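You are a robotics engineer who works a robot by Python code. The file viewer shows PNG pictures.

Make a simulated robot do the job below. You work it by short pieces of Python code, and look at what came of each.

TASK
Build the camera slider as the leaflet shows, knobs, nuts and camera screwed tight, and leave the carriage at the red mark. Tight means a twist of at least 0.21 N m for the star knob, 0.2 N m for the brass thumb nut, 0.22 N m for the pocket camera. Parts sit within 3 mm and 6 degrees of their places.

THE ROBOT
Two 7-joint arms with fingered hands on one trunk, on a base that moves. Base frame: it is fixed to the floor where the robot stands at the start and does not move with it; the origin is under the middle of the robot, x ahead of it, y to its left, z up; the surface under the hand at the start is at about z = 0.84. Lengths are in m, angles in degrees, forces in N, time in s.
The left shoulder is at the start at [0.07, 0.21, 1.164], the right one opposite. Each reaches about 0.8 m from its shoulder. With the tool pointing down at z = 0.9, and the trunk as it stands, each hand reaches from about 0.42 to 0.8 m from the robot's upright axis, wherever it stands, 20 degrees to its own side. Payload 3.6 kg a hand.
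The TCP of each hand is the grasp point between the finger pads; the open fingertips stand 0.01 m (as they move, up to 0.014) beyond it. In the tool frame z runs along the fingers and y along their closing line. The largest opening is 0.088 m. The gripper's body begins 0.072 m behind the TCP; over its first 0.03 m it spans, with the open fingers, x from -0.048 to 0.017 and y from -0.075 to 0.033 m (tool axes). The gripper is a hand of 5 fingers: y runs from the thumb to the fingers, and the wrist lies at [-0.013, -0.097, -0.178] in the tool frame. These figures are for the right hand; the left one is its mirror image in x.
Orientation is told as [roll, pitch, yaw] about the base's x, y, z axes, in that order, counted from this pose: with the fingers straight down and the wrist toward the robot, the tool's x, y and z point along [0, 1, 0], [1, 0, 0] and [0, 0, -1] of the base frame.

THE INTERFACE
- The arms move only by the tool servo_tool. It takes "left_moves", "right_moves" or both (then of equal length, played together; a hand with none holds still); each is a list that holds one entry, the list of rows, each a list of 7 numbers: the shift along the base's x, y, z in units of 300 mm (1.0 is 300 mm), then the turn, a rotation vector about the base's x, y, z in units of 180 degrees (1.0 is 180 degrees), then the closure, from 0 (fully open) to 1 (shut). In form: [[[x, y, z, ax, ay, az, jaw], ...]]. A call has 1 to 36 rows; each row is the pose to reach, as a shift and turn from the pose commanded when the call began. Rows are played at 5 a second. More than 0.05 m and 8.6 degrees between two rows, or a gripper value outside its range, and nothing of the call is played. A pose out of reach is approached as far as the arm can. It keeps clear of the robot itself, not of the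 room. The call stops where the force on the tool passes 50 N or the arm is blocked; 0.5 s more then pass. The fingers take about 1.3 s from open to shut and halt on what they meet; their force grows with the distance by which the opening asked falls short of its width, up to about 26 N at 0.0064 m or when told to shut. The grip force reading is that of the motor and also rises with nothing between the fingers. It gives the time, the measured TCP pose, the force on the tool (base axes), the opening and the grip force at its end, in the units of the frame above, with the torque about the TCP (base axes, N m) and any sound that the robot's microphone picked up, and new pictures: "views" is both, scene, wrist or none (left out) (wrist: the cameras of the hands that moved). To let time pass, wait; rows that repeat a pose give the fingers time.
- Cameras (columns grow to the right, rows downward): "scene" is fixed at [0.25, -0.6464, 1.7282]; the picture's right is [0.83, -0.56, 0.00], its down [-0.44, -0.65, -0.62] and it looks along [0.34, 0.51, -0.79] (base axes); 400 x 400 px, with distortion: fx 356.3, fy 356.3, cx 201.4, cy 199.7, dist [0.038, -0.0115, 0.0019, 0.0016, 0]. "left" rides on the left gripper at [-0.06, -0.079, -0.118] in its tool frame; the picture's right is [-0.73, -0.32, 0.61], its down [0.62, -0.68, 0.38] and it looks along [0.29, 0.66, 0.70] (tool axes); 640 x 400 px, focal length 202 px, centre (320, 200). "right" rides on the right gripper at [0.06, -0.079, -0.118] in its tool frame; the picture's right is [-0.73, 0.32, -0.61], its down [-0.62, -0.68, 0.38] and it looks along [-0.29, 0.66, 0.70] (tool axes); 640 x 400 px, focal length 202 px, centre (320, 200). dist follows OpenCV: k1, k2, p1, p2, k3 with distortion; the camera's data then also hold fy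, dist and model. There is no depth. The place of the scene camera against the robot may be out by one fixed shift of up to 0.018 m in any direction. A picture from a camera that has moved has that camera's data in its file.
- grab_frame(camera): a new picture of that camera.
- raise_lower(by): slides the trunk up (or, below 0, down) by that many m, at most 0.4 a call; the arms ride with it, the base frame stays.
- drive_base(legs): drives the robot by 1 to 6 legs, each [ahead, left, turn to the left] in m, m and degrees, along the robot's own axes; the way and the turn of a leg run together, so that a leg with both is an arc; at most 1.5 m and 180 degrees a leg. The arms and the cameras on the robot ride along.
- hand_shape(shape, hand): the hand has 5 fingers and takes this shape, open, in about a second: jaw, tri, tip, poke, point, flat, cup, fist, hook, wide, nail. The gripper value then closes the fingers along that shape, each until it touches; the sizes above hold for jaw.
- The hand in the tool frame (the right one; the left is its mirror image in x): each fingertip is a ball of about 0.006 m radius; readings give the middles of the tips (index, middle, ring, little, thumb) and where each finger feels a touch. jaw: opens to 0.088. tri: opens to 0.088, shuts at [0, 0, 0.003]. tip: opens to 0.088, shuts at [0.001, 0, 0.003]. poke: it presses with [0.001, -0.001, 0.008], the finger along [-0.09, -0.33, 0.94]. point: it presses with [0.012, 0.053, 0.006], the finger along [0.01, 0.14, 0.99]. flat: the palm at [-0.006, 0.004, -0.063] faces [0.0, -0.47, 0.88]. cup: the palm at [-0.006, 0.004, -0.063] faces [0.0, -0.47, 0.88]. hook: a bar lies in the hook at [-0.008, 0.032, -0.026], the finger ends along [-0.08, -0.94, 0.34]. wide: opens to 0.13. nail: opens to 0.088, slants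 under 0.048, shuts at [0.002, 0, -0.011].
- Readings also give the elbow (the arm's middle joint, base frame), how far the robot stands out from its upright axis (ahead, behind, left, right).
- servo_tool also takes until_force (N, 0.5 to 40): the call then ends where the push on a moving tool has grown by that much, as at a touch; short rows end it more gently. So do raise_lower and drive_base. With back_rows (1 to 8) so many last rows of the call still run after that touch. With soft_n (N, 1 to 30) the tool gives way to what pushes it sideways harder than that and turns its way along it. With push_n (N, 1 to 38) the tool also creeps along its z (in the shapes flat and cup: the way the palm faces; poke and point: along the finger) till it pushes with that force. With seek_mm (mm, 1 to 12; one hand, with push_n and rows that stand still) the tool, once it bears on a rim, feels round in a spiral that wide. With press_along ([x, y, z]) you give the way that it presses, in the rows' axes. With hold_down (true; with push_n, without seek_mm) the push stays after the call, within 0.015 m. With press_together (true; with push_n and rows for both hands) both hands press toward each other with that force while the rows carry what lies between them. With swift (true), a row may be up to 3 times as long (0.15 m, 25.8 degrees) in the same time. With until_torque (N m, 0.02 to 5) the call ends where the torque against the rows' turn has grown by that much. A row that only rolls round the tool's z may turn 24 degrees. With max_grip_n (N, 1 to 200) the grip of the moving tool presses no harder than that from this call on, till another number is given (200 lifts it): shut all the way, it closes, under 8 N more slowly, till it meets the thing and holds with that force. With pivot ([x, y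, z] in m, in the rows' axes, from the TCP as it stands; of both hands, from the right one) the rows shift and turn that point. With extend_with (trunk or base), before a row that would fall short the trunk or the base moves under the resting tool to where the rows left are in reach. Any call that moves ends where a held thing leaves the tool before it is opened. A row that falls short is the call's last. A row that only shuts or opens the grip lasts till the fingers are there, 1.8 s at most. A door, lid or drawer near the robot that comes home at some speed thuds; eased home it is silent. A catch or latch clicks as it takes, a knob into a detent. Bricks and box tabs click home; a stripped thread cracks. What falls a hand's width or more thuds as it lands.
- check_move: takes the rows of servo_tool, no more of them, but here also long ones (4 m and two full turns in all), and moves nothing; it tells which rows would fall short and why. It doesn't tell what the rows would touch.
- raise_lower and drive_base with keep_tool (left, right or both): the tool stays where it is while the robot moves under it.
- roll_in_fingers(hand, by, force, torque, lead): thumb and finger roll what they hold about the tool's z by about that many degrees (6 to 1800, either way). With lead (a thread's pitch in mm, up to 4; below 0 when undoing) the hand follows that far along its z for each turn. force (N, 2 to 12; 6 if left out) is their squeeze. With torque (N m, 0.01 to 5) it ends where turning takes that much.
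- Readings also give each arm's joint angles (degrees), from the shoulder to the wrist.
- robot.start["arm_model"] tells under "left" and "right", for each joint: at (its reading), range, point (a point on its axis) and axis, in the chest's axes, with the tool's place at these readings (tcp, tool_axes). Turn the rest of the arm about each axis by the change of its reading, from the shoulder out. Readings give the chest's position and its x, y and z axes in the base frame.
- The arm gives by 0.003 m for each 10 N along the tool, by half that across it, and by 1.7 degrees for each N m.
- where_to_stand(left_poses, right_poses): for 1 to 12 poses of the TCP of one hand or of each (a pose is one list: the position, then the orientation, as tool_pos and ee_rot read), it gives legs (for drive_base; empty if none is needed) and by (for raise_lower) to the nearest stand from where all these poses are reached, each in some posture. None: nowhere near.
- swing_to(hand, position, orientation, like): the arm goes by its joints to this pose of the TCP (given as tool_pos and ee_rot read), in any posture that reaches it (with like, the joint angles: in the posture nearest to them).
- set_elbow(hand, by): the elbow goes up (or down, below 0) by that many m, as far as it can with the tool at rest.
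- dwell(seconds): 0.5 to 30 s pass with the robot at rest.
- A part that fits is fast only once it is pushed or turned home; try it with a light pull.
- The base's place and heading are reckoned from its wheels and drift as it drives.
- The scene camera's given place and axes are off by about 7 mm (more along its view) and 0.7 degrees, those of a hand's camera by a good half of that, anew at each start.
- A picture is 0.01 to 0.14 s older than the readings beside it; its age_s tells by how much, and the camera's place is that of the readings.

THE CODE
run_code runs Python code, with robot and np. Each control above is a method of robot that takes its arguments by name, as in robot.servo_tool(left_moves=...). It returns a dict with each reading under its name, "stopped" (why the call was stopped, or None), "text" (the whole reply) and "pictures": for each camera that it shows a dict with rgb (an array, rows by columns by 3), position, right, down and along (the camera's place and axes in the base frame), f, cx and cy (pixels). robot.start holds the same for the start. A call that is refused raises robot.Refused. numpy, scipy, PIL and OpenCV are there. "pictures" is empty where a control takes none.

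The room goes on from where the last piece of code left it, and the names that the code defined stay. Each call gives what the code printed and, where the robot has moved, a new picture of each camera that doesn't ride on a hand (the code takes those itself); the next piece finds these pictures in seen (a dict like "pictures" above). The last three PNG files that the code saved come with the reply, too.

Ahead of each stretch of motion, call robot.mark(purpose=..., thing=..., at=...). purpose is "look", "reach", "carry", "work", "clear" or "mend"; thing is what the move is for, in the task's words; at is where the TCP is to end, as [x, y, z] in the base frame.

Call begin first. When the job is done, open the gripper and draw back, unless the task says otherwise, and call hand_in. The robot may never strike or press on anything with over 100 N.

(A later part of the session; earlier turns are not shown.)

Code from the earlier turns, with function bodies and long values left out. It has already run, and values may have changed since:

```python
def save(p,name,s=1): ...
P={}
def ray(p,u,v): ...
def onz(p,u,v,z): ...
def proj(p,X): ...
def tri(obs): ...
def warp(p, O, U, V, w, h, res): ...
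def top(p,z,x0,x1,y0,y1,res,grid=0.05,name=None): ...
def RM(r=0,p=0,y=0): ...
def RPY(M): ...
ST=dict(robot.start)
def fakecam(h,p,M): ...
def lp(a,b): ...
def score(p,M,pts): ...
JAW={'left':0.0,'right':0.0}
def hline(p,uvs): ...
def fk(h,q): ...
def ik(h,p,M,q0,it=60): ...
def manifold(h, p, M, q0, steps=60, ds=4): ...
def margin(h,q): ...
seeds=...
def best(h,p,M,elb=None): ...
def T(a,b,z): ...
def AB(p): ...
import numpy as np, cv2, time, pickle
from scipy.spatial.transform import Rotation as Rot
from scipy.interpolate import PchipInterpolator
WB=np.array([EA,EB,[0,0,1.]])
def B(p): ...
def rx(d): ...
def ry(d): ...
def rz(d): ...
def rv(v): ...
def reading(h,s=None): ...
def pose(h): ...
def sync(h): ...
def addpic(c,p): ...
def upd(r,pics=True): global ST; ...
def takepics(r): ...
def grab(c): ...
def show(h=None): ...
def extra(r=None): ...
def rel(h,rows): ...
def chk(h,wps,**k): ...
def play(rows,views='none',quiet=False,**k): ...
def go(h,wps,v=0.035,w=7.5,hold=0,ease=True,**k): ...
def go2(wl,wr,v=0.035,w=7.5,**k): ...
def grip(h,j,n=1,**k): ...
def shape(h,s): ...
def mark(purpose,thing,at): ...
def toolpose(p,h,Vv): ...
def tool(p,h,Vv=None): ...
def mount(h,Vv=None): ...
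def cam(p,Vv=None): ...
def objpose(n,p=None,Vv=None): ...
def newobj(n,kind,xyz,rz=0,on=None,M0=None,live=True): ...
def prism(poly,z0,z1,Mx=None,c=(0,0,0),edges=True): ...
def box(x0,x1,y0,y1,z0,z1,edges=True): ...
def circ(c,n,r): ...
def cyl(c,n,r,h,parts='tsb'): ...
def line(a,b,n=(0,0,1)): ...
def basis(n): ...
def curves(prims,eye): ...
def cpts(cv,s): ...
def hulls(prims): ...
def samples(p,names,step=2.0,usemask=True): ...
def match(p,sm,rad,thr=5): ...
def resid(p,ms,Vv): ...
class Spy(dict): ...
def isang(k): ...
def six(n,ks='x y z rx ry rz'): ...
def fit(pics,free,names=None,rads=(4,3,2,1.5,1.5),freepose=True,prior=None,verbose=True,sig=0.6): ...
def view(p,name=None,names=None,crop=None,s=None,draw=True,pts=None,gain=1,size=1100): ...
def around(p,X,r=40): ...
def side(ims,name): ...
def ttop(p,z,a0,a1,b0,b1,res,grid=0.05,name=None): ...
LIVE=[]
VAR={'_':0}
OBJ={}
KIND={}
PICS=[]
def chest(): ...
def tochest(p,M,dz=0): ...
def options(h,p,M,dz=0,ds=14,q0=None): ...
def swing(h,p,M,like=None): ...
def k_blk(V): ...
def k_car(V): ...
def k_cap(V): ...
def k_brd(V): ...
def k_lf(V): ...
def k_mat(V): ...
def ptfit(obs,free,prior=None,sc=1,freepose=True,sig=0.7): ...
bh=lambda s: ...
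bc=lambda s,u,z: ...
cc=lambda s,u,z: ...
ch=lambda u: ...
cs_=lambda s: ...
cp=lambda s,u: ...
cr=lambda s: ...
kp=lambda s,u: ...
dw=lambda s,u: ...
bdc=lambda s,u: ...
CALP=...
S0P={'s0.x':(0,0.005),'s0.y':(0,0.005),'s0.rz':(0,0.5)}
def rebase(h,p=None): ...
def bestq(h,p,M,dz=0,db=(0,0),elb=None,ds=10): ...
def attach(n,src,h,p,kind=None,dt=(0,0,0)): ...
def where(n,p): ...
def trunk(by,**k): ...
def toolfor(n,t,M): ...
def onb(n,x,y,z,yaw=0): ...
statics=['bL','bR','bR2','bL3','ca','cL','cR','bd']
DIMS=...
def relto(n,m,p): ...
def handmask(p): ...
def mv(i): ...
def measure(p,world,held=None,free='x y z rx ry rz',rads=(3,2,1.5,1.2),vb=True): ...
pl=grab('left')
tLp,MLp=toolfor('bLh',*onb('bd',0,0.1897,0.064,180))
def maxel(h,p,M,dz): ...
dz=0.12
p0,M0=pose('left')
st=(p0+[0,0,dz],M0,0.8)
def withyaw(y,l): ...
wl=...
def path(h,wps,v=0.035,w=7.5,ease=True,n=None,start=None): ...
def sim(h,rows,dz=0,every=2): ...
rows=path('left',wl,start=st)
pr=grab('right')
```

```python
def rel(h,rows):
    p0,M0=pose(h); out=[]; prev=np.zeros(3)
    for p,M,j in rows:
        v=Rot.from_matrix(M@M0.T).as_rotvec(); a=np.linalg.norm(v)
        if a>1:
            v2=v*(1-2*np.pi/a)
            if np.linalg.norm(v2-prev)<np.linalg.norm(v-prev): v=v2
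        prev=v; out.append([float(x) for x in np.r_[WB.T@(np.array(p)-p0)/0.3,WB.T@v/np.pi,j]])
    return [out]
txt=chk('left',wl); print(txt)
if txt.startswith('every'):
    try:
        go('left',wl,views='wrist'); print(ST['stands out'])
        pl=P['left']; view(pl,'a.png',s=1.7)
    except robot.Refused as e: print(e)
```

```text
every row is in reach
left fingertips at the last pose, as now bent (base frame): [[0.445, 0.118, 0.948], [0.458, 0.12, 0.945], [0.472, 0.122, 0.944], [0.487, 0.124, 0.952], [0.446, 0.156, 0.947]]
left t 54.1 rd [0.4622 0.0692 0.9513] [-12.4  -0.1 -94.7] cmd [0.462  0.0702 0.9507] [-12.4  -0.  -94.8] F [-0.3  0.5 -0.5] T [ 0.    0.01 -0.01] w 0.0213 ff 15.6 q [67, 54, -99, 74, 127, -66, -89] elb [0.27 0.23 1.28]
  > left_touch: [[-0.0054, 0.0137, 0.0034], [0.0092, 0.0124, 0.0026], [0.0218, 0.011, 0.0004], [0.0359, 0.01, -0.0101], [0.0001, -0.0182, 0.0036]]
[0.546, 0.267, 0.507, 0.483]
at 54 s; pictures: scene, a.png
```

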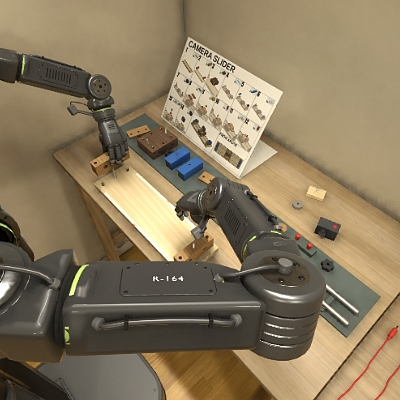

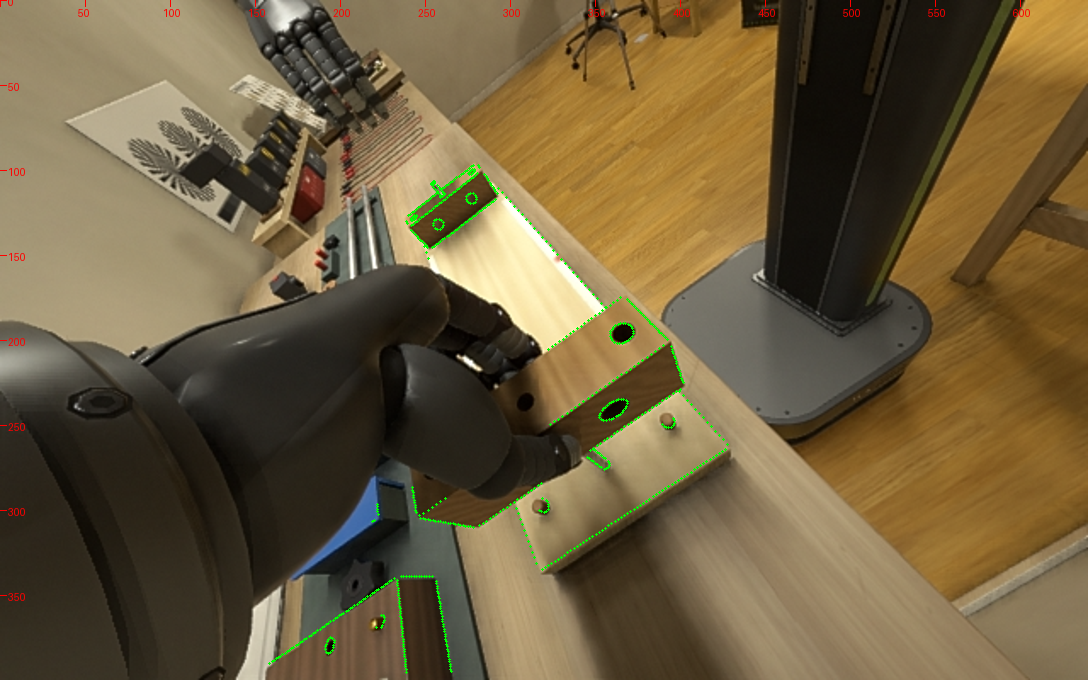

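```python
def clone(n,n2):
    OBJ[n2]=dict(OBJ[n]); 
    for k in six(''): VAR[n2+k]=VAR[n+k]
    LIVE[LIVE.index(n)]=n2
clone('bLh','bLh2'); pl['objs']=list(LIVE)
measure(pl,['bd','eR','ca'],'bLh2'); 
statics+=['eR']
def calib(extra=(),dims=True,vb=True):
    use=[p for p in PICS if not p.get('skip')]
    fr=sum([six(n,'x y z rz') for n in statics if not OBJ[n].get('on')],[])+(DIMS if dims else [])+list(extra)
    fit(use,fr,names=statics,prior={**CALP,**S0P},rads=(1.5,1.2),verbose=False)
    if vb:
        for g in('cl','cr','bd','ca'): print(g,[round(VAR[k]*(1 if isang(k) else 1000),2) for k in six(g)])
        if dims: print({k:round(VAR[k]*1000,2) for k in DIMS})
DIMS.remove('brd.sr')
calib()
measure(pl,None,'bLh2',rads=(1.5,1.2)); relto('bLh2','bd',pl)
view(pl,'a.png',crop=(230,160,440,350),s=4)
```

```text
25/bd:168,0.20 25/ca:128,0.19 25/eR:144,0.14
  l24 x -0.46(0.18) y -1.40(0.12) z 0.42(0.25) rx 0.24(0.04) ry -0.04(0.08) rz -0.00(0.04)
25/bLh2:200,0.10
  bLh2 x 7.81(0.13) y -1.94(0.12) z 23.13(0.17) rx 0.47(0.20) ry 0.89(0.26) rz 5.39(0.16)
cl [np.float64(-1.6), np.float64(2.69), np.float64(2.67), np.float64(0.35), np.float64(0.18), np.float64(-0.09)]
cr [np.float64(-3.6), np.float64(2.7), np.float64(4.33), np.float64(-0.11), np.float64(-0.17), np.float64(-0.19)]
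bd [np.float64(465.76), np.float64(-117.64), np.float64(861.62), 0.0, 0.0, np.float64(0.08)]
ca [np.float64(666.05), np.float64(110.36), np.float64(846.7), 0.0, 0.0, np.float64(0.02)]
{'blk.L': np.float64(115.84), 'blk.W': np.float64(29.88), 'blk.H': np.float64(39.43), 'blk.d': np.float64(47.03), 'blk.g': np.float64(27.02), 'blk.rd': np.float64(4.56), 'blk.rs': np.float64(3.73), 'blk.h': np.float64(19.96), 'car.L': np.float64(109.47), 'car.W': np.float64(89.78), 'car.H': np.float64(35.76), 'car.s': np.float64(40.06), 'car.sh': np.float64(19.04), 'car.p': np.float64(27.96), 'car.o': np.float64(32.94), 'car.h': np.float64(17.78), 'car.sr': np.float64(2.85), 'car.pr': np.float64(2.87), 'car.or': np.float64(3.59), 'car.rr': np.float64(6.6), 'cap.L': np.float64(83.89), 'cap.y0': np.float64(-19.55), 'cap.y1': np.float64(15.08), 'cap.r': np.float64(3.77), 'cap.H': np.float64(31.69), 'brd.L': np.float64(439.23), 'brd.W': np.float64(129.02), 'brd.s': np.float64(189.93), 'brd.sh': np.float64(56.8), 'brd.dr': np.float64(3.62)}
25/bLh2:200,0.10
  bLh2 x 7.91(0.13) y -1.44(0.12) z 23.90(0.17) rx 0.41(0.20) ry 0.93(0.26) rz 5.42(0.16)
bLh2 in bd [ -0.47 187.58  64.24] [ 9.0000e-02  6.2000e-01 -1.7961e+02]
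at 54 s; pictures: a.png
```

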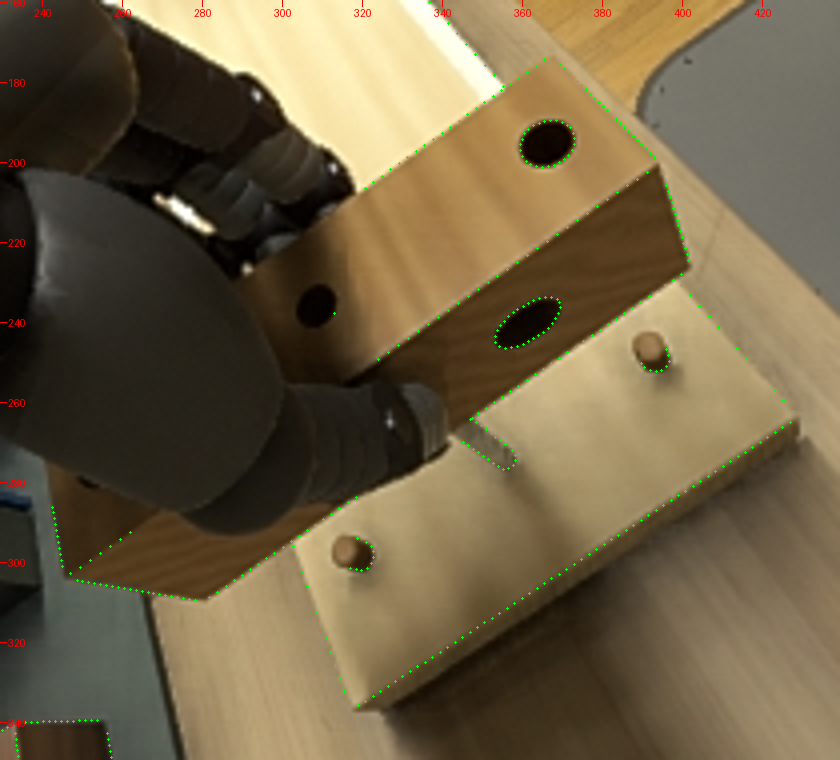

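```python
VAR['eR.y']=-0.19; VAR['brd.s']=0.19
rebase('left',pl)
t1,M1=toolfor('bLh2',*onb('bd',0,0.19,0.061,180)); t2,_=toolfor('bLh2',*onb('bd',0,0.19,-0.004,180))
mark('carry','end block',t2)
zs=[0.062,0.060,0.058,0.055,0.050,0.045,0.04,0.035,0.03,0.025,0.02,0.015,0.012,0.009,0.006,0.003,0.0,-0.002,-0.004]
rows=[(t2+[0,0,z+0.004],M1,0.8) for z in zs]
play({'left':rows},until_force=7,views='wrist')
pl=P['left']; measure(pl,['bd','eR','ca'],'bLh2'); relto('bLh2','bd',pl)
view(pl,'a.png',crop=(230,140,440,350),s=3.5)
```

```text
rebase left [ 0.4 -1.5  0.2] [0.14 0.05 0.04]
left t 57.9 rd [0.4635 0.0704 0.8959] [-13.4   0.  -95.1] cmd [0.4635 0.0704 0.8959] [-13.4   0.  -95.1] F [-1.5 -0.9 -1.4] T [-0.03  0.03 -0.01] w 0.0212 ff 14.8 q [61, 46, -100, 60, 130, -66, -97] elb [0.29 0.2  1.24]
STOPPED: stopped in row 16 (left hand): the force on the tool changed by as much as was asked; the commanded pose now lies on the row's line, as far along as the tool got
  > left_touch: [[-0.0065, 0.0137, 0.0043], [0.0093, 0.0134, 0.003], [0.023, 0.011, -0.0004], [0.0351, 0.0101, -0.0097], [0.0005, -0.0171, 0.0031]] | stopped in row 16 (left hand): the force on the tool changed by as much as was asked; the commanded pose now lies on the row's line, as far along as the tool got
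26/bd:137,0.20 26/ca:71,0.23 26/eR:148,0.17
  l25 x -0.10(0.18) y 0.30(0.12) z 0.37(0.20) rx 0.18(0.03) ry -0.08(0.08) rz -0.09(0.04)
26/bLh2:193,0.12
  bLh2 x 8.11(0.13) y -1.36(0.15) z 23.57(0.17) rx 0.06(0.24) ry 3.08(0.30) rz 6.08(0.18)
bLh2 in bd [  0.82 190.52   9.42] [-1.2000e-01  1.9000e+00 -1.7943e+02]
at 58 s; pictures: scene, a.png
```

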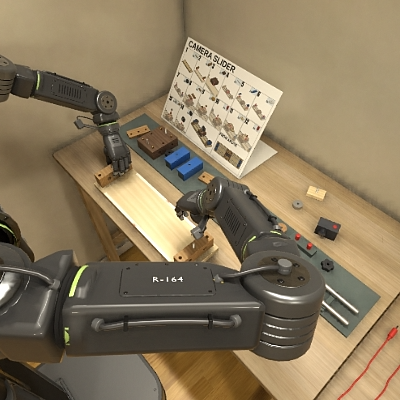

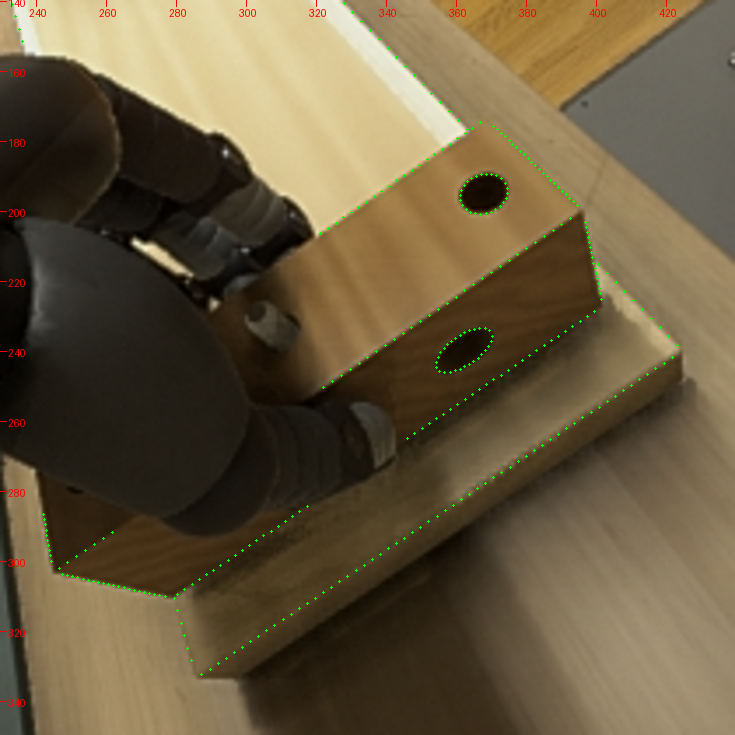

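```python
rebase('left',pl)
t1,M1=toolfor('bLh2',*onb('bd',0,0.19,0.011,180)); t2,_=toolfor('bLh2',*onb('bd',0,0.19,-0.004,180))
rows=[(t1+(t2-t1)*s,M1,0.8) for s in np.linspace(0,1,8)]
play({'left':rows},until_force=9,views='wrist')
pl=P['left']; measure(pl,['bd','eR','ca'],'bLh2'); relto('bLh2','bd',pl)
view(pl,'a.png',crop=(230,140,440,350),s=3.5)
```

```text
rebase left [ 0.2  1.3 -0.1] [ 0.08 -0.06 -0.1 ]
left t 59.9 rd [0.4636 0.0718 0.8851] [-15.   -0.4 -95.6] cmd [0.4637 0.0713 0.8825] [-15.2  -0.2 -95.8] F [0.2 0.1 5.7] T [-0.02  0.   -0.01] w 0.0214 ff 15.5 q [60, 43, -99, 55, 131, -69, -99] elb [0.3  0.19 1.23]
  > left_touch: [[-0.0061, 0.0134, 0.0047], [0.0082, 0.0132, 0.0015], [0.0223, 0.0114, -0.0003], [0.0359, 0.0101, -0.0097], [0.0002, -0.0174, 0.0034]]
27/bd:132,0.12 27/ca:47,0.23 27/eR:154,0.21
  l26 x -0.28(0.15) y 0.10(0.14) z 0.65(0.19) rx 0.18(0.03) ry -0.08(0.08) rz -0.00(0.04)
27/bLh2:196,0.12
  bLh2 x 8.05(0.13) y -1.43(0.14) z 22.65(0.18) rx -0.24(0.22) ry 2.89(0.29) rz 5.36(0.17)
bLh2 in bd [1.9000e-01 1.8973e+02 1.5000e-01] [-2.8000e-01  1.0000e-01  1.7939e+02]
at 60 s; pictures: scene, a.png
```

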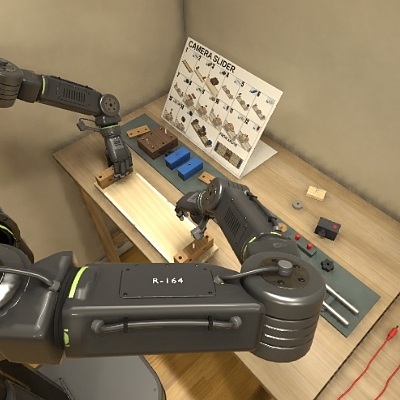

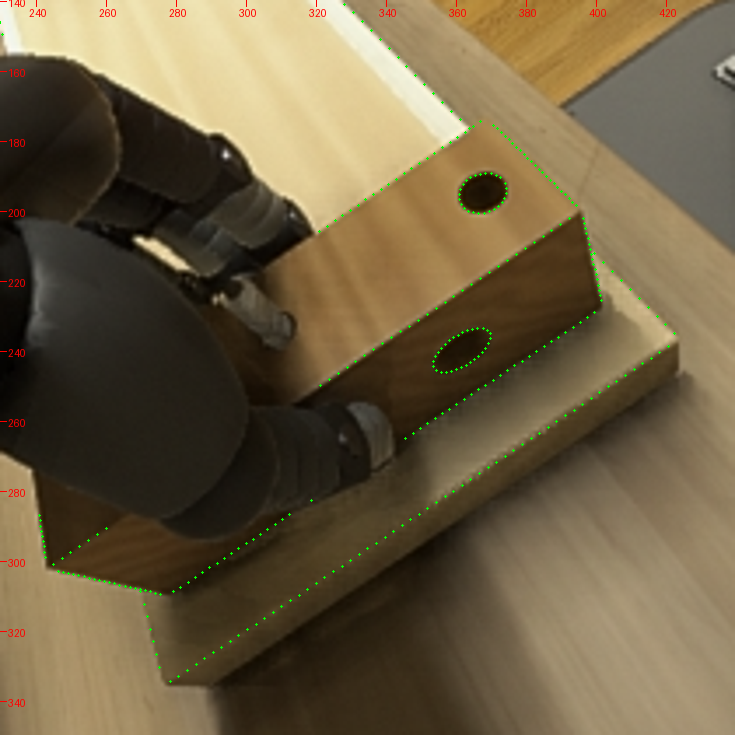

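```python
LIVE.remove('bLh2'); newobj('eL','blk',(0,0.19,0),0,on='bd'); statics.append('eL')
print(ST['chest position'])
for lean in(10,18,26):
    for dz in(-0.22,-0.17,-0.12,-0.07):
        print(lean,dz,bestq('left',(0.666,0.110,0.876),ry(-lean)@RM(0,0,-90),dz),bestq('left',(0.466,-0.118,0.895),ry(-lean)@RM(0,0,-90),dz))
VAR.update({'rod.r':0.006,'rod.L':0.41,'rod.c':0.004,'rod.rt':0.0035})
def k_rod(V): # along y, centred
    L=V['rod.L']/2; c=V['rod.c']
    return [cyl((0,-L+c,0),(0,1,0),V['rod.r'],2*(L-c),'s'),circ((0,L,0),(0,1,0),V['rod.rt']),circ((0,-L,0),(0,-1,0),V['rod.rt'])]
KIND['rod']=k_rod
c0,c1,c4,c7=[cam(PICS[i]) for i in(0,1,4,7)]
print(tri([(c0,556.5,137),(c1,245,204),(c4,161.5,181),(c7,323,311)]),tri([(c0,524,128),(c1,255,188.5),(c4,182,166)]))
view(24,'a.png',crop=(250,270,400,400),draw=False,s=5)
```

```text
[0.0547, -0.2077, 1.3558]
10 -0.22 (-1, None, None) (27, [75, 53, -85, 117, 90, -52, -34], [0.29, 0.23, 1.09])
10 -0.17 (-1, None, None) (30, [65, 51, -81, 114, 84, -50, -37], [0.28, 0.22, 1.1])
10 -0.12 (-1, None, None) (35, [78, 49, -106, 109, 88, -33, -38], [0.31, 0.21, 1.18])
10 -0.07 (-1, None, None) (41, [69, 46, -103, 103, 85, -31, -42], [0.3, 0.2, 1.2])
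18 -0.22 (-1, None, None) (22, [103, 51, -119, 122, 85, -29, -26], [0.3, 0.22, 1.17])
18 -0.17 (-1, None, None) (25, [52, 52, -68, 119, 71, -53, -36], [0.26, 0.22, 1.06])
18 -0.12 (-1, None, None) (30, [85, 48, -117, 114, 69, -23, -23], [0.31, 0.21, 1.2])
18 -0.07 (-1, None, None) (36, [70, 48, -106, 108, 66, -25, -30], [0.3, 0.21, 1.2])
26 -0.22 (29, [91, 46, -116, 54, -28, 52, 63], [0.32, 0.2, 1.13]) (17, [54, 54, -65, 127, 65, -54, -31], [0.26, 0.23, 1.03])
26 -0.17 (30, [85, 43, -116, 48, -23, 51, 56], [0.33, 0.19, 1.15]) (21, [96, 51, -123, 123, 51, -24, -5], [0.3, 0.22, 1.19])
26 -0.12 (29, [77, 38, -114, 38, -18, 52, 49], [0.34, 0.17, 1.17]) (26, [86, 49, -121, 118, 40, -21, 0], [0.31, 0.21, 1.21])
26 -0.07 (-1, None, None) (32, [41, 50, -74, 112, 52, -36, -38], [0.24, 0.21, 1.13])
(array([ 0.6118039 , -0.28721932,  0.8622783 ]), [0.0025, 0.0017, 0.0013, 0.0002]) (array([ 0.65370587, -0.28760718,  0.86253319]), [0.0011, 0.0021, 0.0014])
at 60 s; pictures: a.png
```

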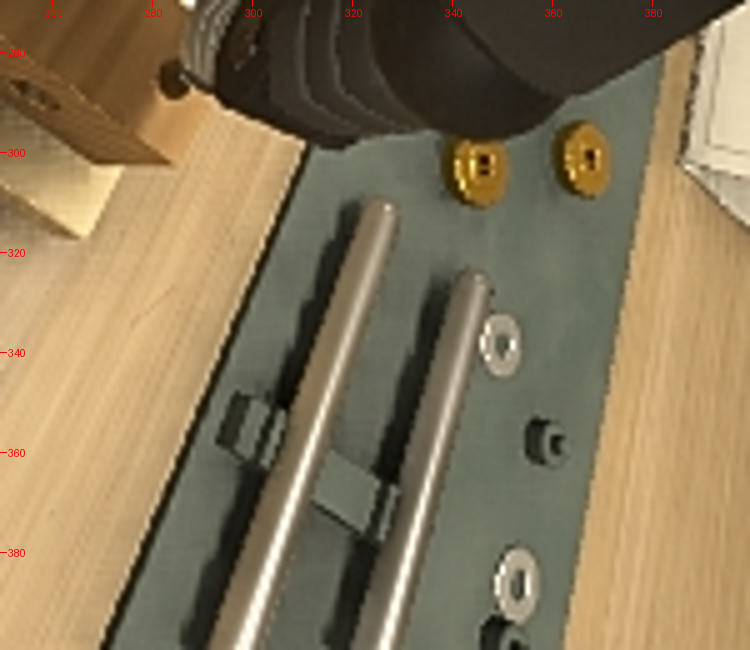

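```python
MC=ry(-24)@RM(0,0,-90)
p0,M0=pose('left')
wl=[(p0+[0,0,0.045],M0,0.45),((0.53,0.085,0.945),ry(-4)@RM(0,0,-92),0.2),((0.60,0.10,0.94),ry(-24)@RM(0,0,-90),0.0)]
print(chk('left',wl)); sim('left',path('left',wl),0,3)
for dz in(-0.05,-0.1,-0.14): print(dz,maxel('left',wl[-1][0],wl[-1][1],dz),maxel('left',(0.666,0.11,0.92),MC,dz),maxel('left',(0.666,0.11,0.872),MC,dz))
wr=[((0.53,-0.40,0.99),RM(0,0,50),0.55),((0.612,-0.492,0.93),RM(),0.66)]
print(chk('right',wr))
```

```text
every row is in reach
left fingertips at the last pose, as now bent (base frame): [[0.578, 0.168, 0.934], [0.591, 0.171, 0.942], [0.603, 0.173, 0.95], [0.61, 0.176, 0.964], [0.578, 0.206, 0.938]]
0 [0.464 0.071 0.9  ] [-15.  -0. -96.] [ 61  45 -99  57 130 -69 -97] True elb [0.296 0.194 1.238] max b 0.194
3 [0.496 0.078 0.942] [ -6.   0. -94.] [ 66  51 -97  66 128 -63 -95] True elb [0.284 0.219 1.264] max b 0.219
6 [0.567 0.093 0.944] [ 15.   0. -91.] [  63   51  -91   63  130  -50 -109] True elb [0.279 0.22  1.257] max b 0.22
8 [0.6  0.1  0.94] [ 24.   0. -90.] [  59   49  -86   58  132  -45 -119] True elb [0.28  0.212 1.243] max b 0.212
-0.05 (np.float64(0.232), 35) (np.float64(0.134), 20) None
-0.1 (np.float64(0.245), 33) (np.float64(0.176), 23) (np.float64(0.137), 20)
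-0.14 (np.float64(0.252), 33) (np.float64(0.192), 24) (np.float64(0.172), 23)
every row is in reach
right fingertips at the last pose, as now bent (base frame): [[0.706, -0.389, 0.927], [0.707, -0.403, 0.928], [0.71, -0.418, 0.931], [0.714, -0.429, 0.942], [0.645, -0.403, 0.928]]
at 60 s; pictures: scene
```

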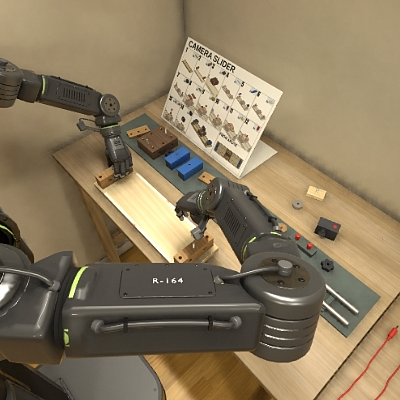

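```python
wl[-1]=((0.625,0.105,0.94),MC,0.0)
txt=chk('left',wl); print(txt[:60])
if txt.startswith('every'):
    mark('clear','end block',p0+[0,0,0.045])
    grip('left',0.45,quiet=True)
    mark('reach','carriage',(0.666,0.11,0.92))
    go2(wl,wr,quiet=True)
    shape('left','wide')
    trunk(-0.11,keep_tool='both'); print(ST['stands out'])
    pl=grab('left'); pr=grab('right'); view(pl,'a.png',s=1.7); view(pr,'b.png',s=1.7)
```

```text
every row is in reach
left fingertips at the last pose, as n
left t 69.2 rd [0.6237 0.1034 0.9425] [ 23.8  -0.3 -90.1] cmd [0.625 0.105 0.94 ] [ 24.   0. -90.] F [-0.2 -0.2 -0.4] T [ 0.01 -0.01 -0.02] w 0.1301 ff 0.1 q [73, 55, -88, 67, 127, -52, -106] elb [0.28 0.23 1.19]
right t 69.2 rd [ 0.6131 -0.4913  0.9295] [-0.4 -0.3  0. ] cmd [ 0.612 -0.492  0.93 ] [0. 0. 0.] F [-0.3  0.5  0.8] T [ 0.02 -0.02 -0.03] w 0.0306 ff 0.0 q [79, 56, -100, 95, 48, -47, 59] elb [ 0.28 -0.66  1.2 ]
[0.0545, -0.207, 1.2462]
[0.642, 0.267, 0.51, 0.518]
at 69 s; pictures: scene, a.png, b.png
```

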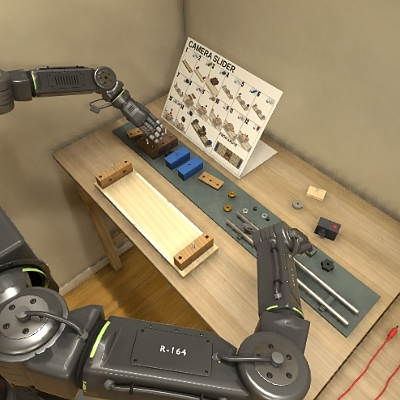

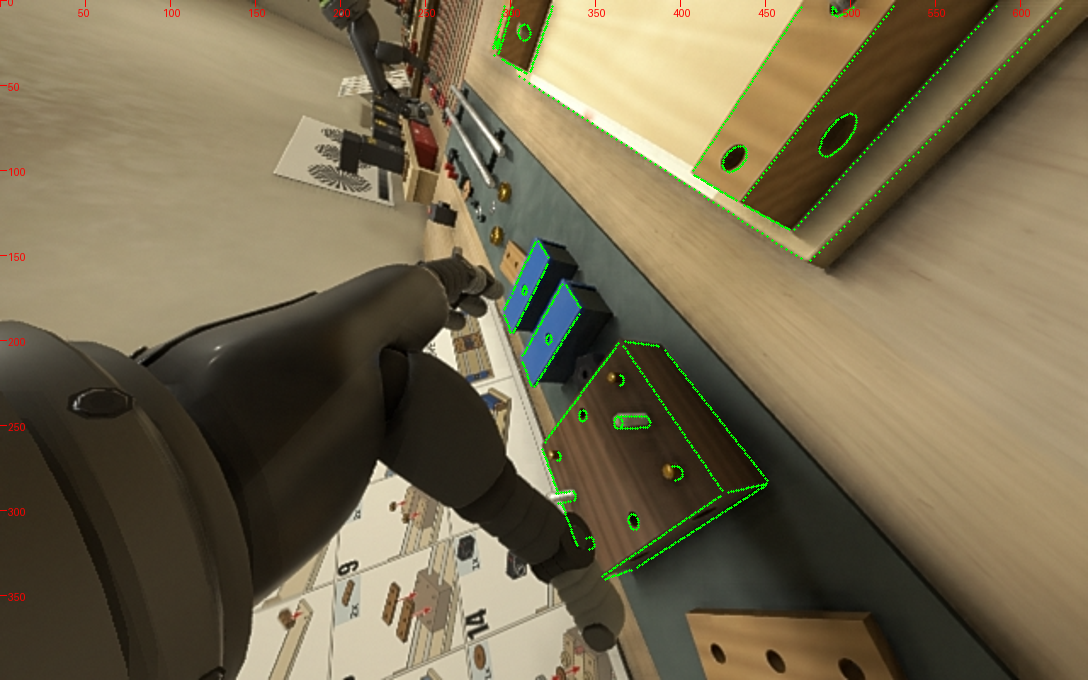

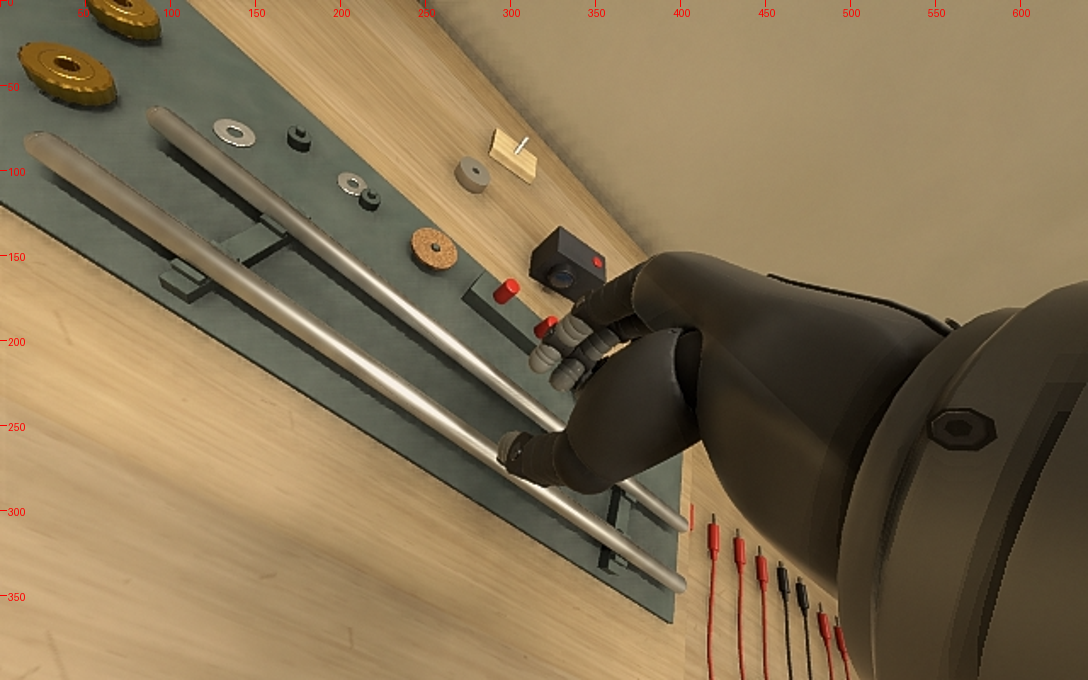

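```python
print(pl['id'],pr['id'])
measure(pl,['bd','eL','eR','ca','cL','cR'])
newobj('r1','rod',(0.6125,-0.491,0.8615)); newobj('r2','rod',(0.6545,-0.491,0.8615)); newobj('mt','mat',(0.668,-0.21,0.8467))
VAR.update({'mat.W':0.15,'mat.L':0.98})
ir=pr['id']; cR_=cam(pr)
print(onz(cR_,395,366,0.8467),onz(cam(PICS[0]),304.5,375,0.8467),onz(cam(PICS[6]),407,341,0.8467),onz(cam(PICS[5]),351,356,0.8467),onz(cam(PICS[18]),412,204,0.8467))
ptfit([(ir,'r1',lambda V:(0,V['rod.L']/2,0),18,82),(ir,'r2',lambda V:(0,V['rod.L']/2,0),88,66),(ir,'r1',lambda V:(0,-V['rod.L']/2,0),402,346),(ir,'r2',lambda V:(0,-V['rod.L']/2,0),403,310),
 (4,'r1',lambda V:(0,V['rod.L']/2,0),161.5,181),(4,'r2',lambda V:(0,V['rod.L']/2,0),182,166),(0,'r1',lambda V:(0,V['rod.L']/2,0),556.5,137),(0,'r2',lambda V:(0,V['rod.L']/2,0),524,128),(24,'r1',lambda V:(0,V['rod.L']/2,0),326,311),(24,'r2',lambda V:(0,V['rod.L']/2,0),344.5,325)],six('r1','x y z')+six('r2','x y z')+['rod.L'],freepose=False)
for i in(0,1,4,7,17,19,24,ir): PICS[i]['objs']+=[n for n in('r1','r2') if n not in PICS[i]['objs']]
fit([0,1,4,7,17,19,24,ir],six('r1','x z rz')+six('r2','x z rz')+['rod.r'],names=['r1','r2'],freepose=False,rads=(2,1.5,1.5))
view(pr,'a.png',crop=(0,0,240,180),names=['r1','r2'])
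side([view(pr,crop=(5,60,55,110),draw=False,gain=1.3),view(pr,crop=(375,285,415,355),names=['r1','r2'],s=8)],'b.png')
```

```text
28 29
28/bd:121,0.20 28/cL:79,0.38 28/cR:65,0.18 28/ca:301,0.26 28/eL:272,0.15 28/eR:82,0.17
  l29 x 0.02(0.08) y 0.72(0.06) z -0.00(0.09) rx 0.30(0.03) ry -0.10(0.04) rz 0.14(0.03)
[ 0.59280728 -0.70725895  0.8467    ] [0.5911744  0.28715724 0.8467    ] [0.59137341 0.28853101 0.8467    ] [0.74016021 0.28899567 0.8467    ] [0.73935482 0.29003891 0.8467    ]
res px [0.6 1.  0.7 0.8 0.6 0.7 2.7 0.8 1.  0.8]
{'r1.x': 610.57, 'r1.y': -489.7, 'r1.z': 864.43, 'r2.x': 652.72, 'r2.y': -489.07, 'r2.z': 863.94, 'rod.L': 406.92}
0/r1:79,0.18 0/r2:107,0.20 4/r1:61,0.18 4/r2:90,0.15 7/r1:90,0.15 7/r2:88,0.14 17/r1:78,0.14 17/r2:62,0.19 19/r1:79,0.14 19/r2:64,0.17 24/r1:72,0.20 24/r2:69,0.24 29/r1:112,0.26 29/r2:88,0.12
  r1 x 612.61(0.15) z 862.73(0.23) rz 0.13(0.05)
  r2 x 654.29(0.20) z 862.97(0.25) rz 0.12(0.05)
  rod r 6.04(0.04)
at 69 s; pictures: a.png, b.png
```

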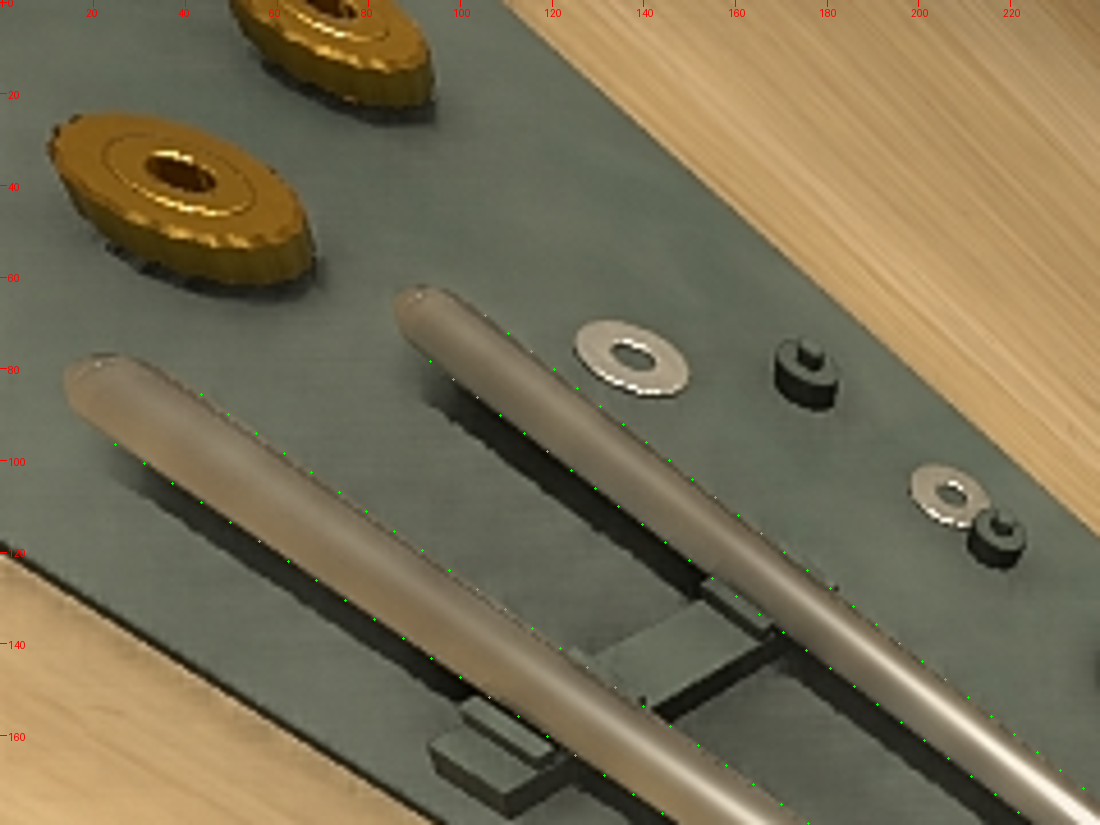

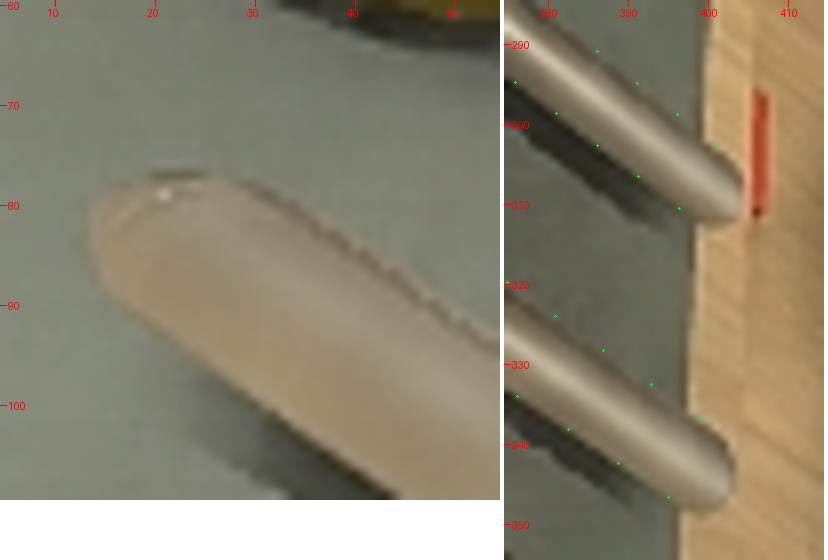

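```python
statics+=['r1','r2']; VAR['rod.L']=0.408; VAR['rod.r']=0.006; VAR['rod.c']=0.002; VAR['rod.rt']=0.004
calib(dims=False)
rebase('left',pl); rebase('right',pr)
tC=np.array([VAR['ca.x']+0.002,VAR['ca.y'],VAR['ca.z']+0.0358-0.0105])
tRd=np.array([VAR['r1.x'],VAR['r1.y']+0.004,VAR['r1.z']+0.002]); print(tC,tRd)
wl=[(tC+[-0.012,0,0.028],MC,0.2),(tC,MC,0.2)]; wr=[(tRd+[0,0,0.025],RM(),0.68),(tRd,RM(),0.68)]
print(chk('left',wl)[:100])
mark('reach','carriage',tC)
go2(wl,wr,v=0.018,views='wrist')
pl,pr=P['left'],P['right']; print(ST['left_fingertips'])
measure(pl,['ca','cL','cR','bd','eL']); measure(pr,['r1','r2']); print(tool(pl,'left')[0],tool(pr,'right')[0])
side([view(pl,crop=(230,120,480,380),s=2.8),view(pr,crop=(200,120,430,380),s=2.8)],'a.png')
```

```text
cl [np.float64(-1.75), np.float64(2.8), np.float64(2.76), np.float64(0.44), np.float64(0.22), np.float64(-0.09)]
cr [np.float64(-3.59), np.float64(2.58), np.float64(4.64), np.float64(-0.13), np.float64(-0.16), np.float64(-0.19)]
bd [np.float64(465.79), np.float64(-117.69), np.float64(861.42), 0.0, 0.0, np.float64(0.05)]
ca [np.float64(665.99), np.float64(110.29), np.float64(846.41), 0.0, 0.0, np.float64(0.04)]
rebase left [-1.3 -1.   1.8] [-0.16  0.14  0.03]
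rebase right [ 0.7  1.6 -0.6] [-0.37 -0.32 -0.13]
[0.66799117 0.11028748 0.87171214] [0.00021012 0.00392684 0.00186368]
every row is in reach
left fingertips at the last pose, as now bent (base frame): [[0.646, 0.135, 0.
Traceback (most recent call last):
  File "code51", line 10, in <module>
    go2(wl,wr,v=0.018,views='wrist')
    ~~~^^^^^^^^^^^^^^^^^^^^^^^^^^^^^
Refused: the rows must be a list of 1 to 36 entries
at 69 s; pictures: scene
```

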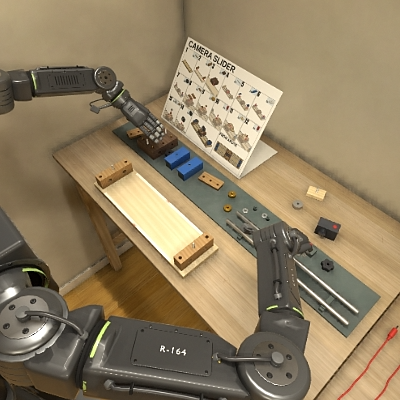

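```python
for n in('r1','r2'):
    OBJ.pop(n); LIVE.remove(n); statics.remove(n)
    for k in six(n): VAR[k]=0.0
newobj('rdA','rod',(0.6126,-0.4897,0.8627),0.13); newobj('rdB','rod',(0.6543,-0.4891,0.8629),0.12); statics+=['rdA','rdB']
for p in PICS: p['objs']=[{'r1':'rdA','r2':'rdB'}.get(n,n) for n in p['objs']]
_play=play
def play(rows,**k):
    for h,x in rows.items():
        for p,M,j in x: assert 0.3<p[0]<0.96 and -0.8<p[1]<0.28 and 0.84<p[2]<1.25, ('outside',h,p)
    return _play(rows,**k)
calib(dims=False); calib(dims=False)
print([round(VAR[k],4) for k in six('rdA')+six('rdB')+six('r1')])
rebase('left',pl); rebase('right',pr)
tC=np.array([VAR['ca.x']+0.002,VAR['ca.y'],VAR['ca.z']+0.0358-0.0105])
tRd=np.array([VAR['rdA.x'],VAR['rdA.y']+0.004,VAR['rdA.z']+0.002]); print(tC,tRd)
```

```text
cl [np.float64(-1.74), np.float64(2.81), np.float64(2.78), np.float64(0.44), np.float64(0.22), np.float64(-0.09)]
cr [np.float64(-3.61), np.float64(2.56), np.float64(4.6), np.float64(-0.12), np.float64(-0.16), np.float64(-0.19)]
bd [np.float64(465.79), np.float64(-117.71), np.float64(861.42), 0.0, 0.0, np.float64(0.05)]
ca [np.float64(666.01), np.float64(110.3), np.float64(846.38), 0.0, 0.0, np.float64(0.04)]
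cl [np.float64(-1.74), np.float64(2.81), np.float64(2.79), np.float64(0.44), np.float64(0.22), np.float64(-0.09)]
cr [np.float64(-3.6), np.float64(2.56), np.float64(4.6), np.float64(-0.12), np.float64(-0.16), np.float64(-0.19)]
bd [np.float64(465.79), np.float64(-117.71), np.float64(861.42), 0.0, 0.0, np.float64(0.05)]
ca [np.float64(666.01), np.float64(110.3), np.float64(846.37), 0.0, 0.0, np.float64(0.04)]
[np.float64(0.6124), np.float64(-0.4898), np.float64(0.8625), 0.0, 0.0, np.float64(0.0719), np.float64(0.6542), np.float64(-0.4897), np.float64(0.8627), 0.0, 0.0, np.float64(0.1094), np.float64(0.0003), np.float64(-0.0001), np.float64(-0.0002), np.float64(-0.0113), np.float64(-0.0103), np.float64(0.0146)]
rebase left [-0.  0.  0.] [0.   0.   0.01]
rebase right [-0.2  0.   0.2] [ 0.01 -0.   -0.  ]
[0.66800722 0.11029865 0.8716689 ] [ 0.61236645 -0.48580282  0.86449603]
at 69 s; pictures: none, as the robot has not moved
```

```python
np.set_printoptions(suppress=True,linewidth=200,legacy='1.25')
wl=[(tC+[-0.012,0,0.028],MC,0.2),(tC,MC,0.2)]; wr=[(tRd+[0,0,0.025],RM(),0.68),(tRd,RM(),0.68)]
mark('reach','carriage',tC)
go2(wl,wr,v=0.018,views='wrist')
pl,pr=P['left'],P['right']; print(ST['left_fingertips'])
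measure(pl,['ca','cL','cR','bd','eL']); measure(pr,['rdA','rdB']); print(tool(pl,'left')[0],tool(pr,'right')[0])
side([view(pl,crop=(230,120,480,380),s=2.8),view(pr,crop=(200,120,430,380),s=2.8)],'a.png')
```

```text
left t 71.0 rd [0.6696 0.1113 0.8712] [ 24.   -0.1 -89.7] cmd [0.668  0.1103 0.8717] [ 24.   0. -90.] F [-0.1  0.4 -0.2] T [-0.02 -0.01  0.02] w 0.105 ff 0.1 q [66, 35, -81, 30, 132, -60, -124] elb [0.34 0.15 1.14]
right t 71.0 rd [ 0.6104 -0.4857  0.8652] [-0.   0.2 -0.1] cmd [ 0.6124 -0.4858  0.8645] [0. 0. 0.] F [-0.8 -0.3  0.5] T [-0.03 -0.02  0.02] w 0.0297 ff 0.1 q [71, 52, -100, 88, 42, -41, 63] elb [ 0.29 -0.65  1.17]
[[-0.0055, 0.0562, -0.0023], [0.0094, 0.0567, -0.0022], [0.023, 0.0576, -0.0047], [0.0361, 0.0541, -0.0213], [-0.0001, -0.0541, -0.0025]]
31/bd:21,0.20 31/cL:67,0.18 31/cR:82,0.12 31/ca:363,0.18
  l30 x 0.72(0.05) y -0.21(0.07) z -0.11(0.09) rx 0.05(0.04) ry -0.04(0.06) rz 0.04(0.05)
30/rdA:96,0.08 30/rdB:61,0.06
  r25 x 0.17(0.27) y -0.00(0.80) z -0.14(0.37) rx 0.01(0.08) ry 0.01(0.10) rz -0.03(0.06)
[0.67029401 0.11061772 0.87046343] [ 0.61026605 -0.48583506  0.86455363]
at 71 s; pictures: scene, a.png
```

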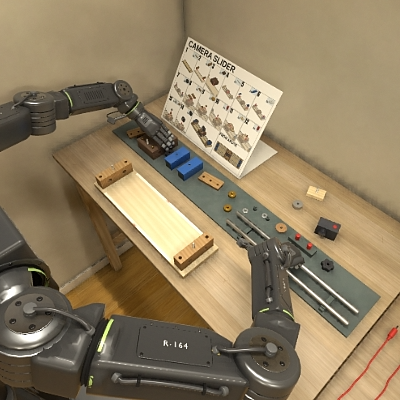

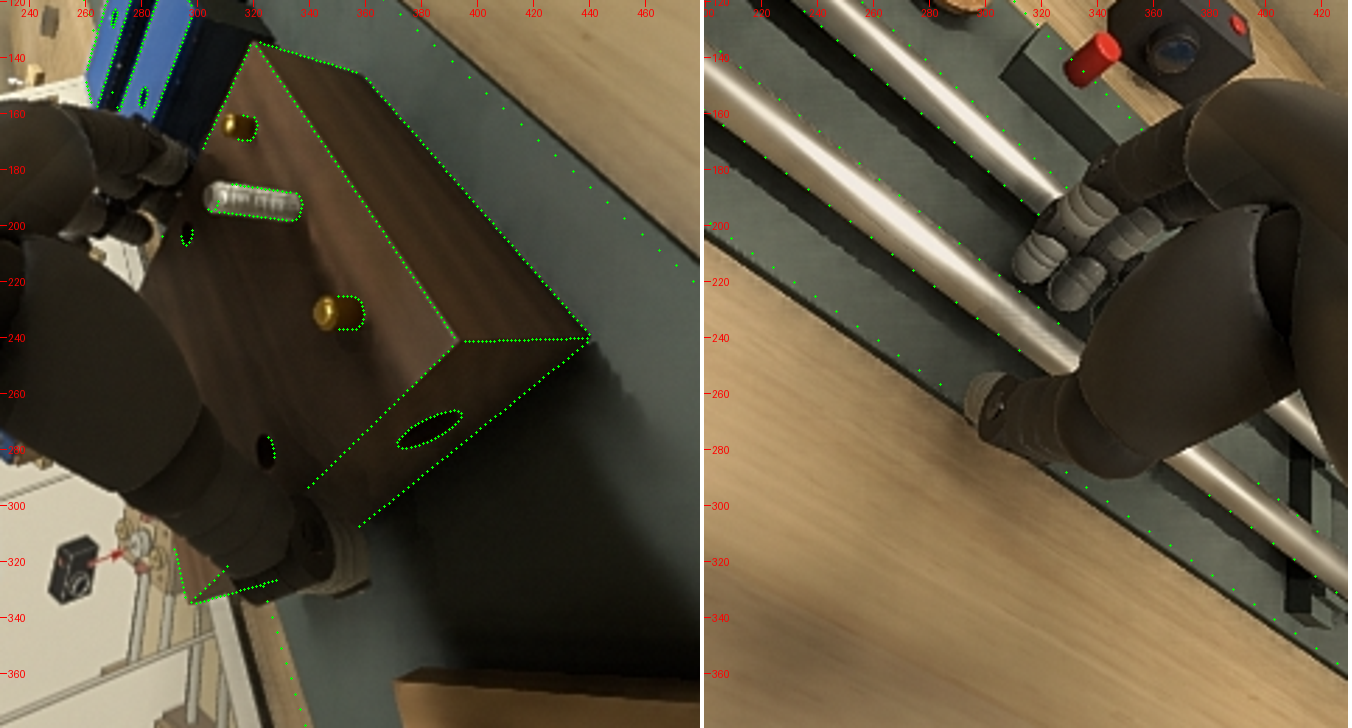

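```python
LIVE.remove('mt'); rebase('left',pl); rebase('right',pr)
tRd[2]=VAR['rdA.z']-0.0005
mark('reach','carriage',tC)
play({'left':[(tC+[0.0005,0,-0.001],MC,0.2),(tC+[0.0005,0,-0.001],MC,0.42)],'right':[(tRd,RM(),0.68),(tRd,RM(),1.0)]},max_grip_n=22,quiet=True)
play({'left':[(*pose('left'),0.42)],'right':[(*pose('right'),1.0)]},views='wrist')
pl,pr=P['left'],P['right']; print(ST['left_fingertips'],ST['right_fingertips'])
side([view(pl,crop=(230,120,480,380),s=2.8),view(pr,crop=(200,120,430,380),s=2.8)],'a.png')
```

```text
rebase left [ 2.3  0.3 -1.2] [-0.09 -0.06  0.33]
rebase right [-2.1 -0.   0.1] [ 0.02  0.16 -0.2 ]
left t 73.3 rd [0.667  0.1112 0.8714] [ 23.8   0.3 -90.2] cmd [0.6685 0.1103 0.8707] [ 24.   0. -90.] F [-0.1  2.5  4.2] T [ 0.28  0.09 -0.06] w 0.0865 ff 21.6 q [66, 36, -82, 31, 131, -60, -124] elb [0.33 0.15 1.14]
right t 73.3 rd [ 0.6134 -0.4859  0.8619] [-0.5 -0.2  0.7] cmd [ 0.6124 -0.4858  0.862 ] [0. 0. 0.] F [ 1.5 -0.9  1.7] T [-0.3   0.    0.29] w 0.0019 ff 22.2 q [71, 51, -100, 87, 42, -40, 62] elb [ 0.3  -0.64  1.17]
  > left_mean force: [-0.18, 2.95, 4.64] | left_touch: [[-0.0061, 0.0468, -0.0138], [0.0083, 0.0465, 0.0014], [0.0227, 0.0465, -0.001], -, [-0.0009, -0.0424, -0.0114]] | right_mean force: [1.6, 0.75, 1.27] | right_touch: [[0.0049, 0.0033, -0.0035], [-0.0082, 0.001, -0.0021], [-0.0234, 0.0034, -0.0027], [-0.0363, 0.0033, -0.0075], [0.0014, -0.0068, -0.0046]]
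[[-0.0052, 0.052, -0.0001], [0.009, 0.0515, 0.0023], [0.0239, 0.0499, -0.0003], [0.0362, 0.0466, -0.0156], [0.0004, -0.0474, 0.0016]] [[0.0052, 0.0034, 0.0021], [-0.009, 0.0036, 0.0023], [-0.0239, 0.0061, -0.0001], [-0.0361, 0.0047, -0.0104], [0.0011, -0.0083, 0.0008]]
at 73 s; pictures: scene, a.png
```

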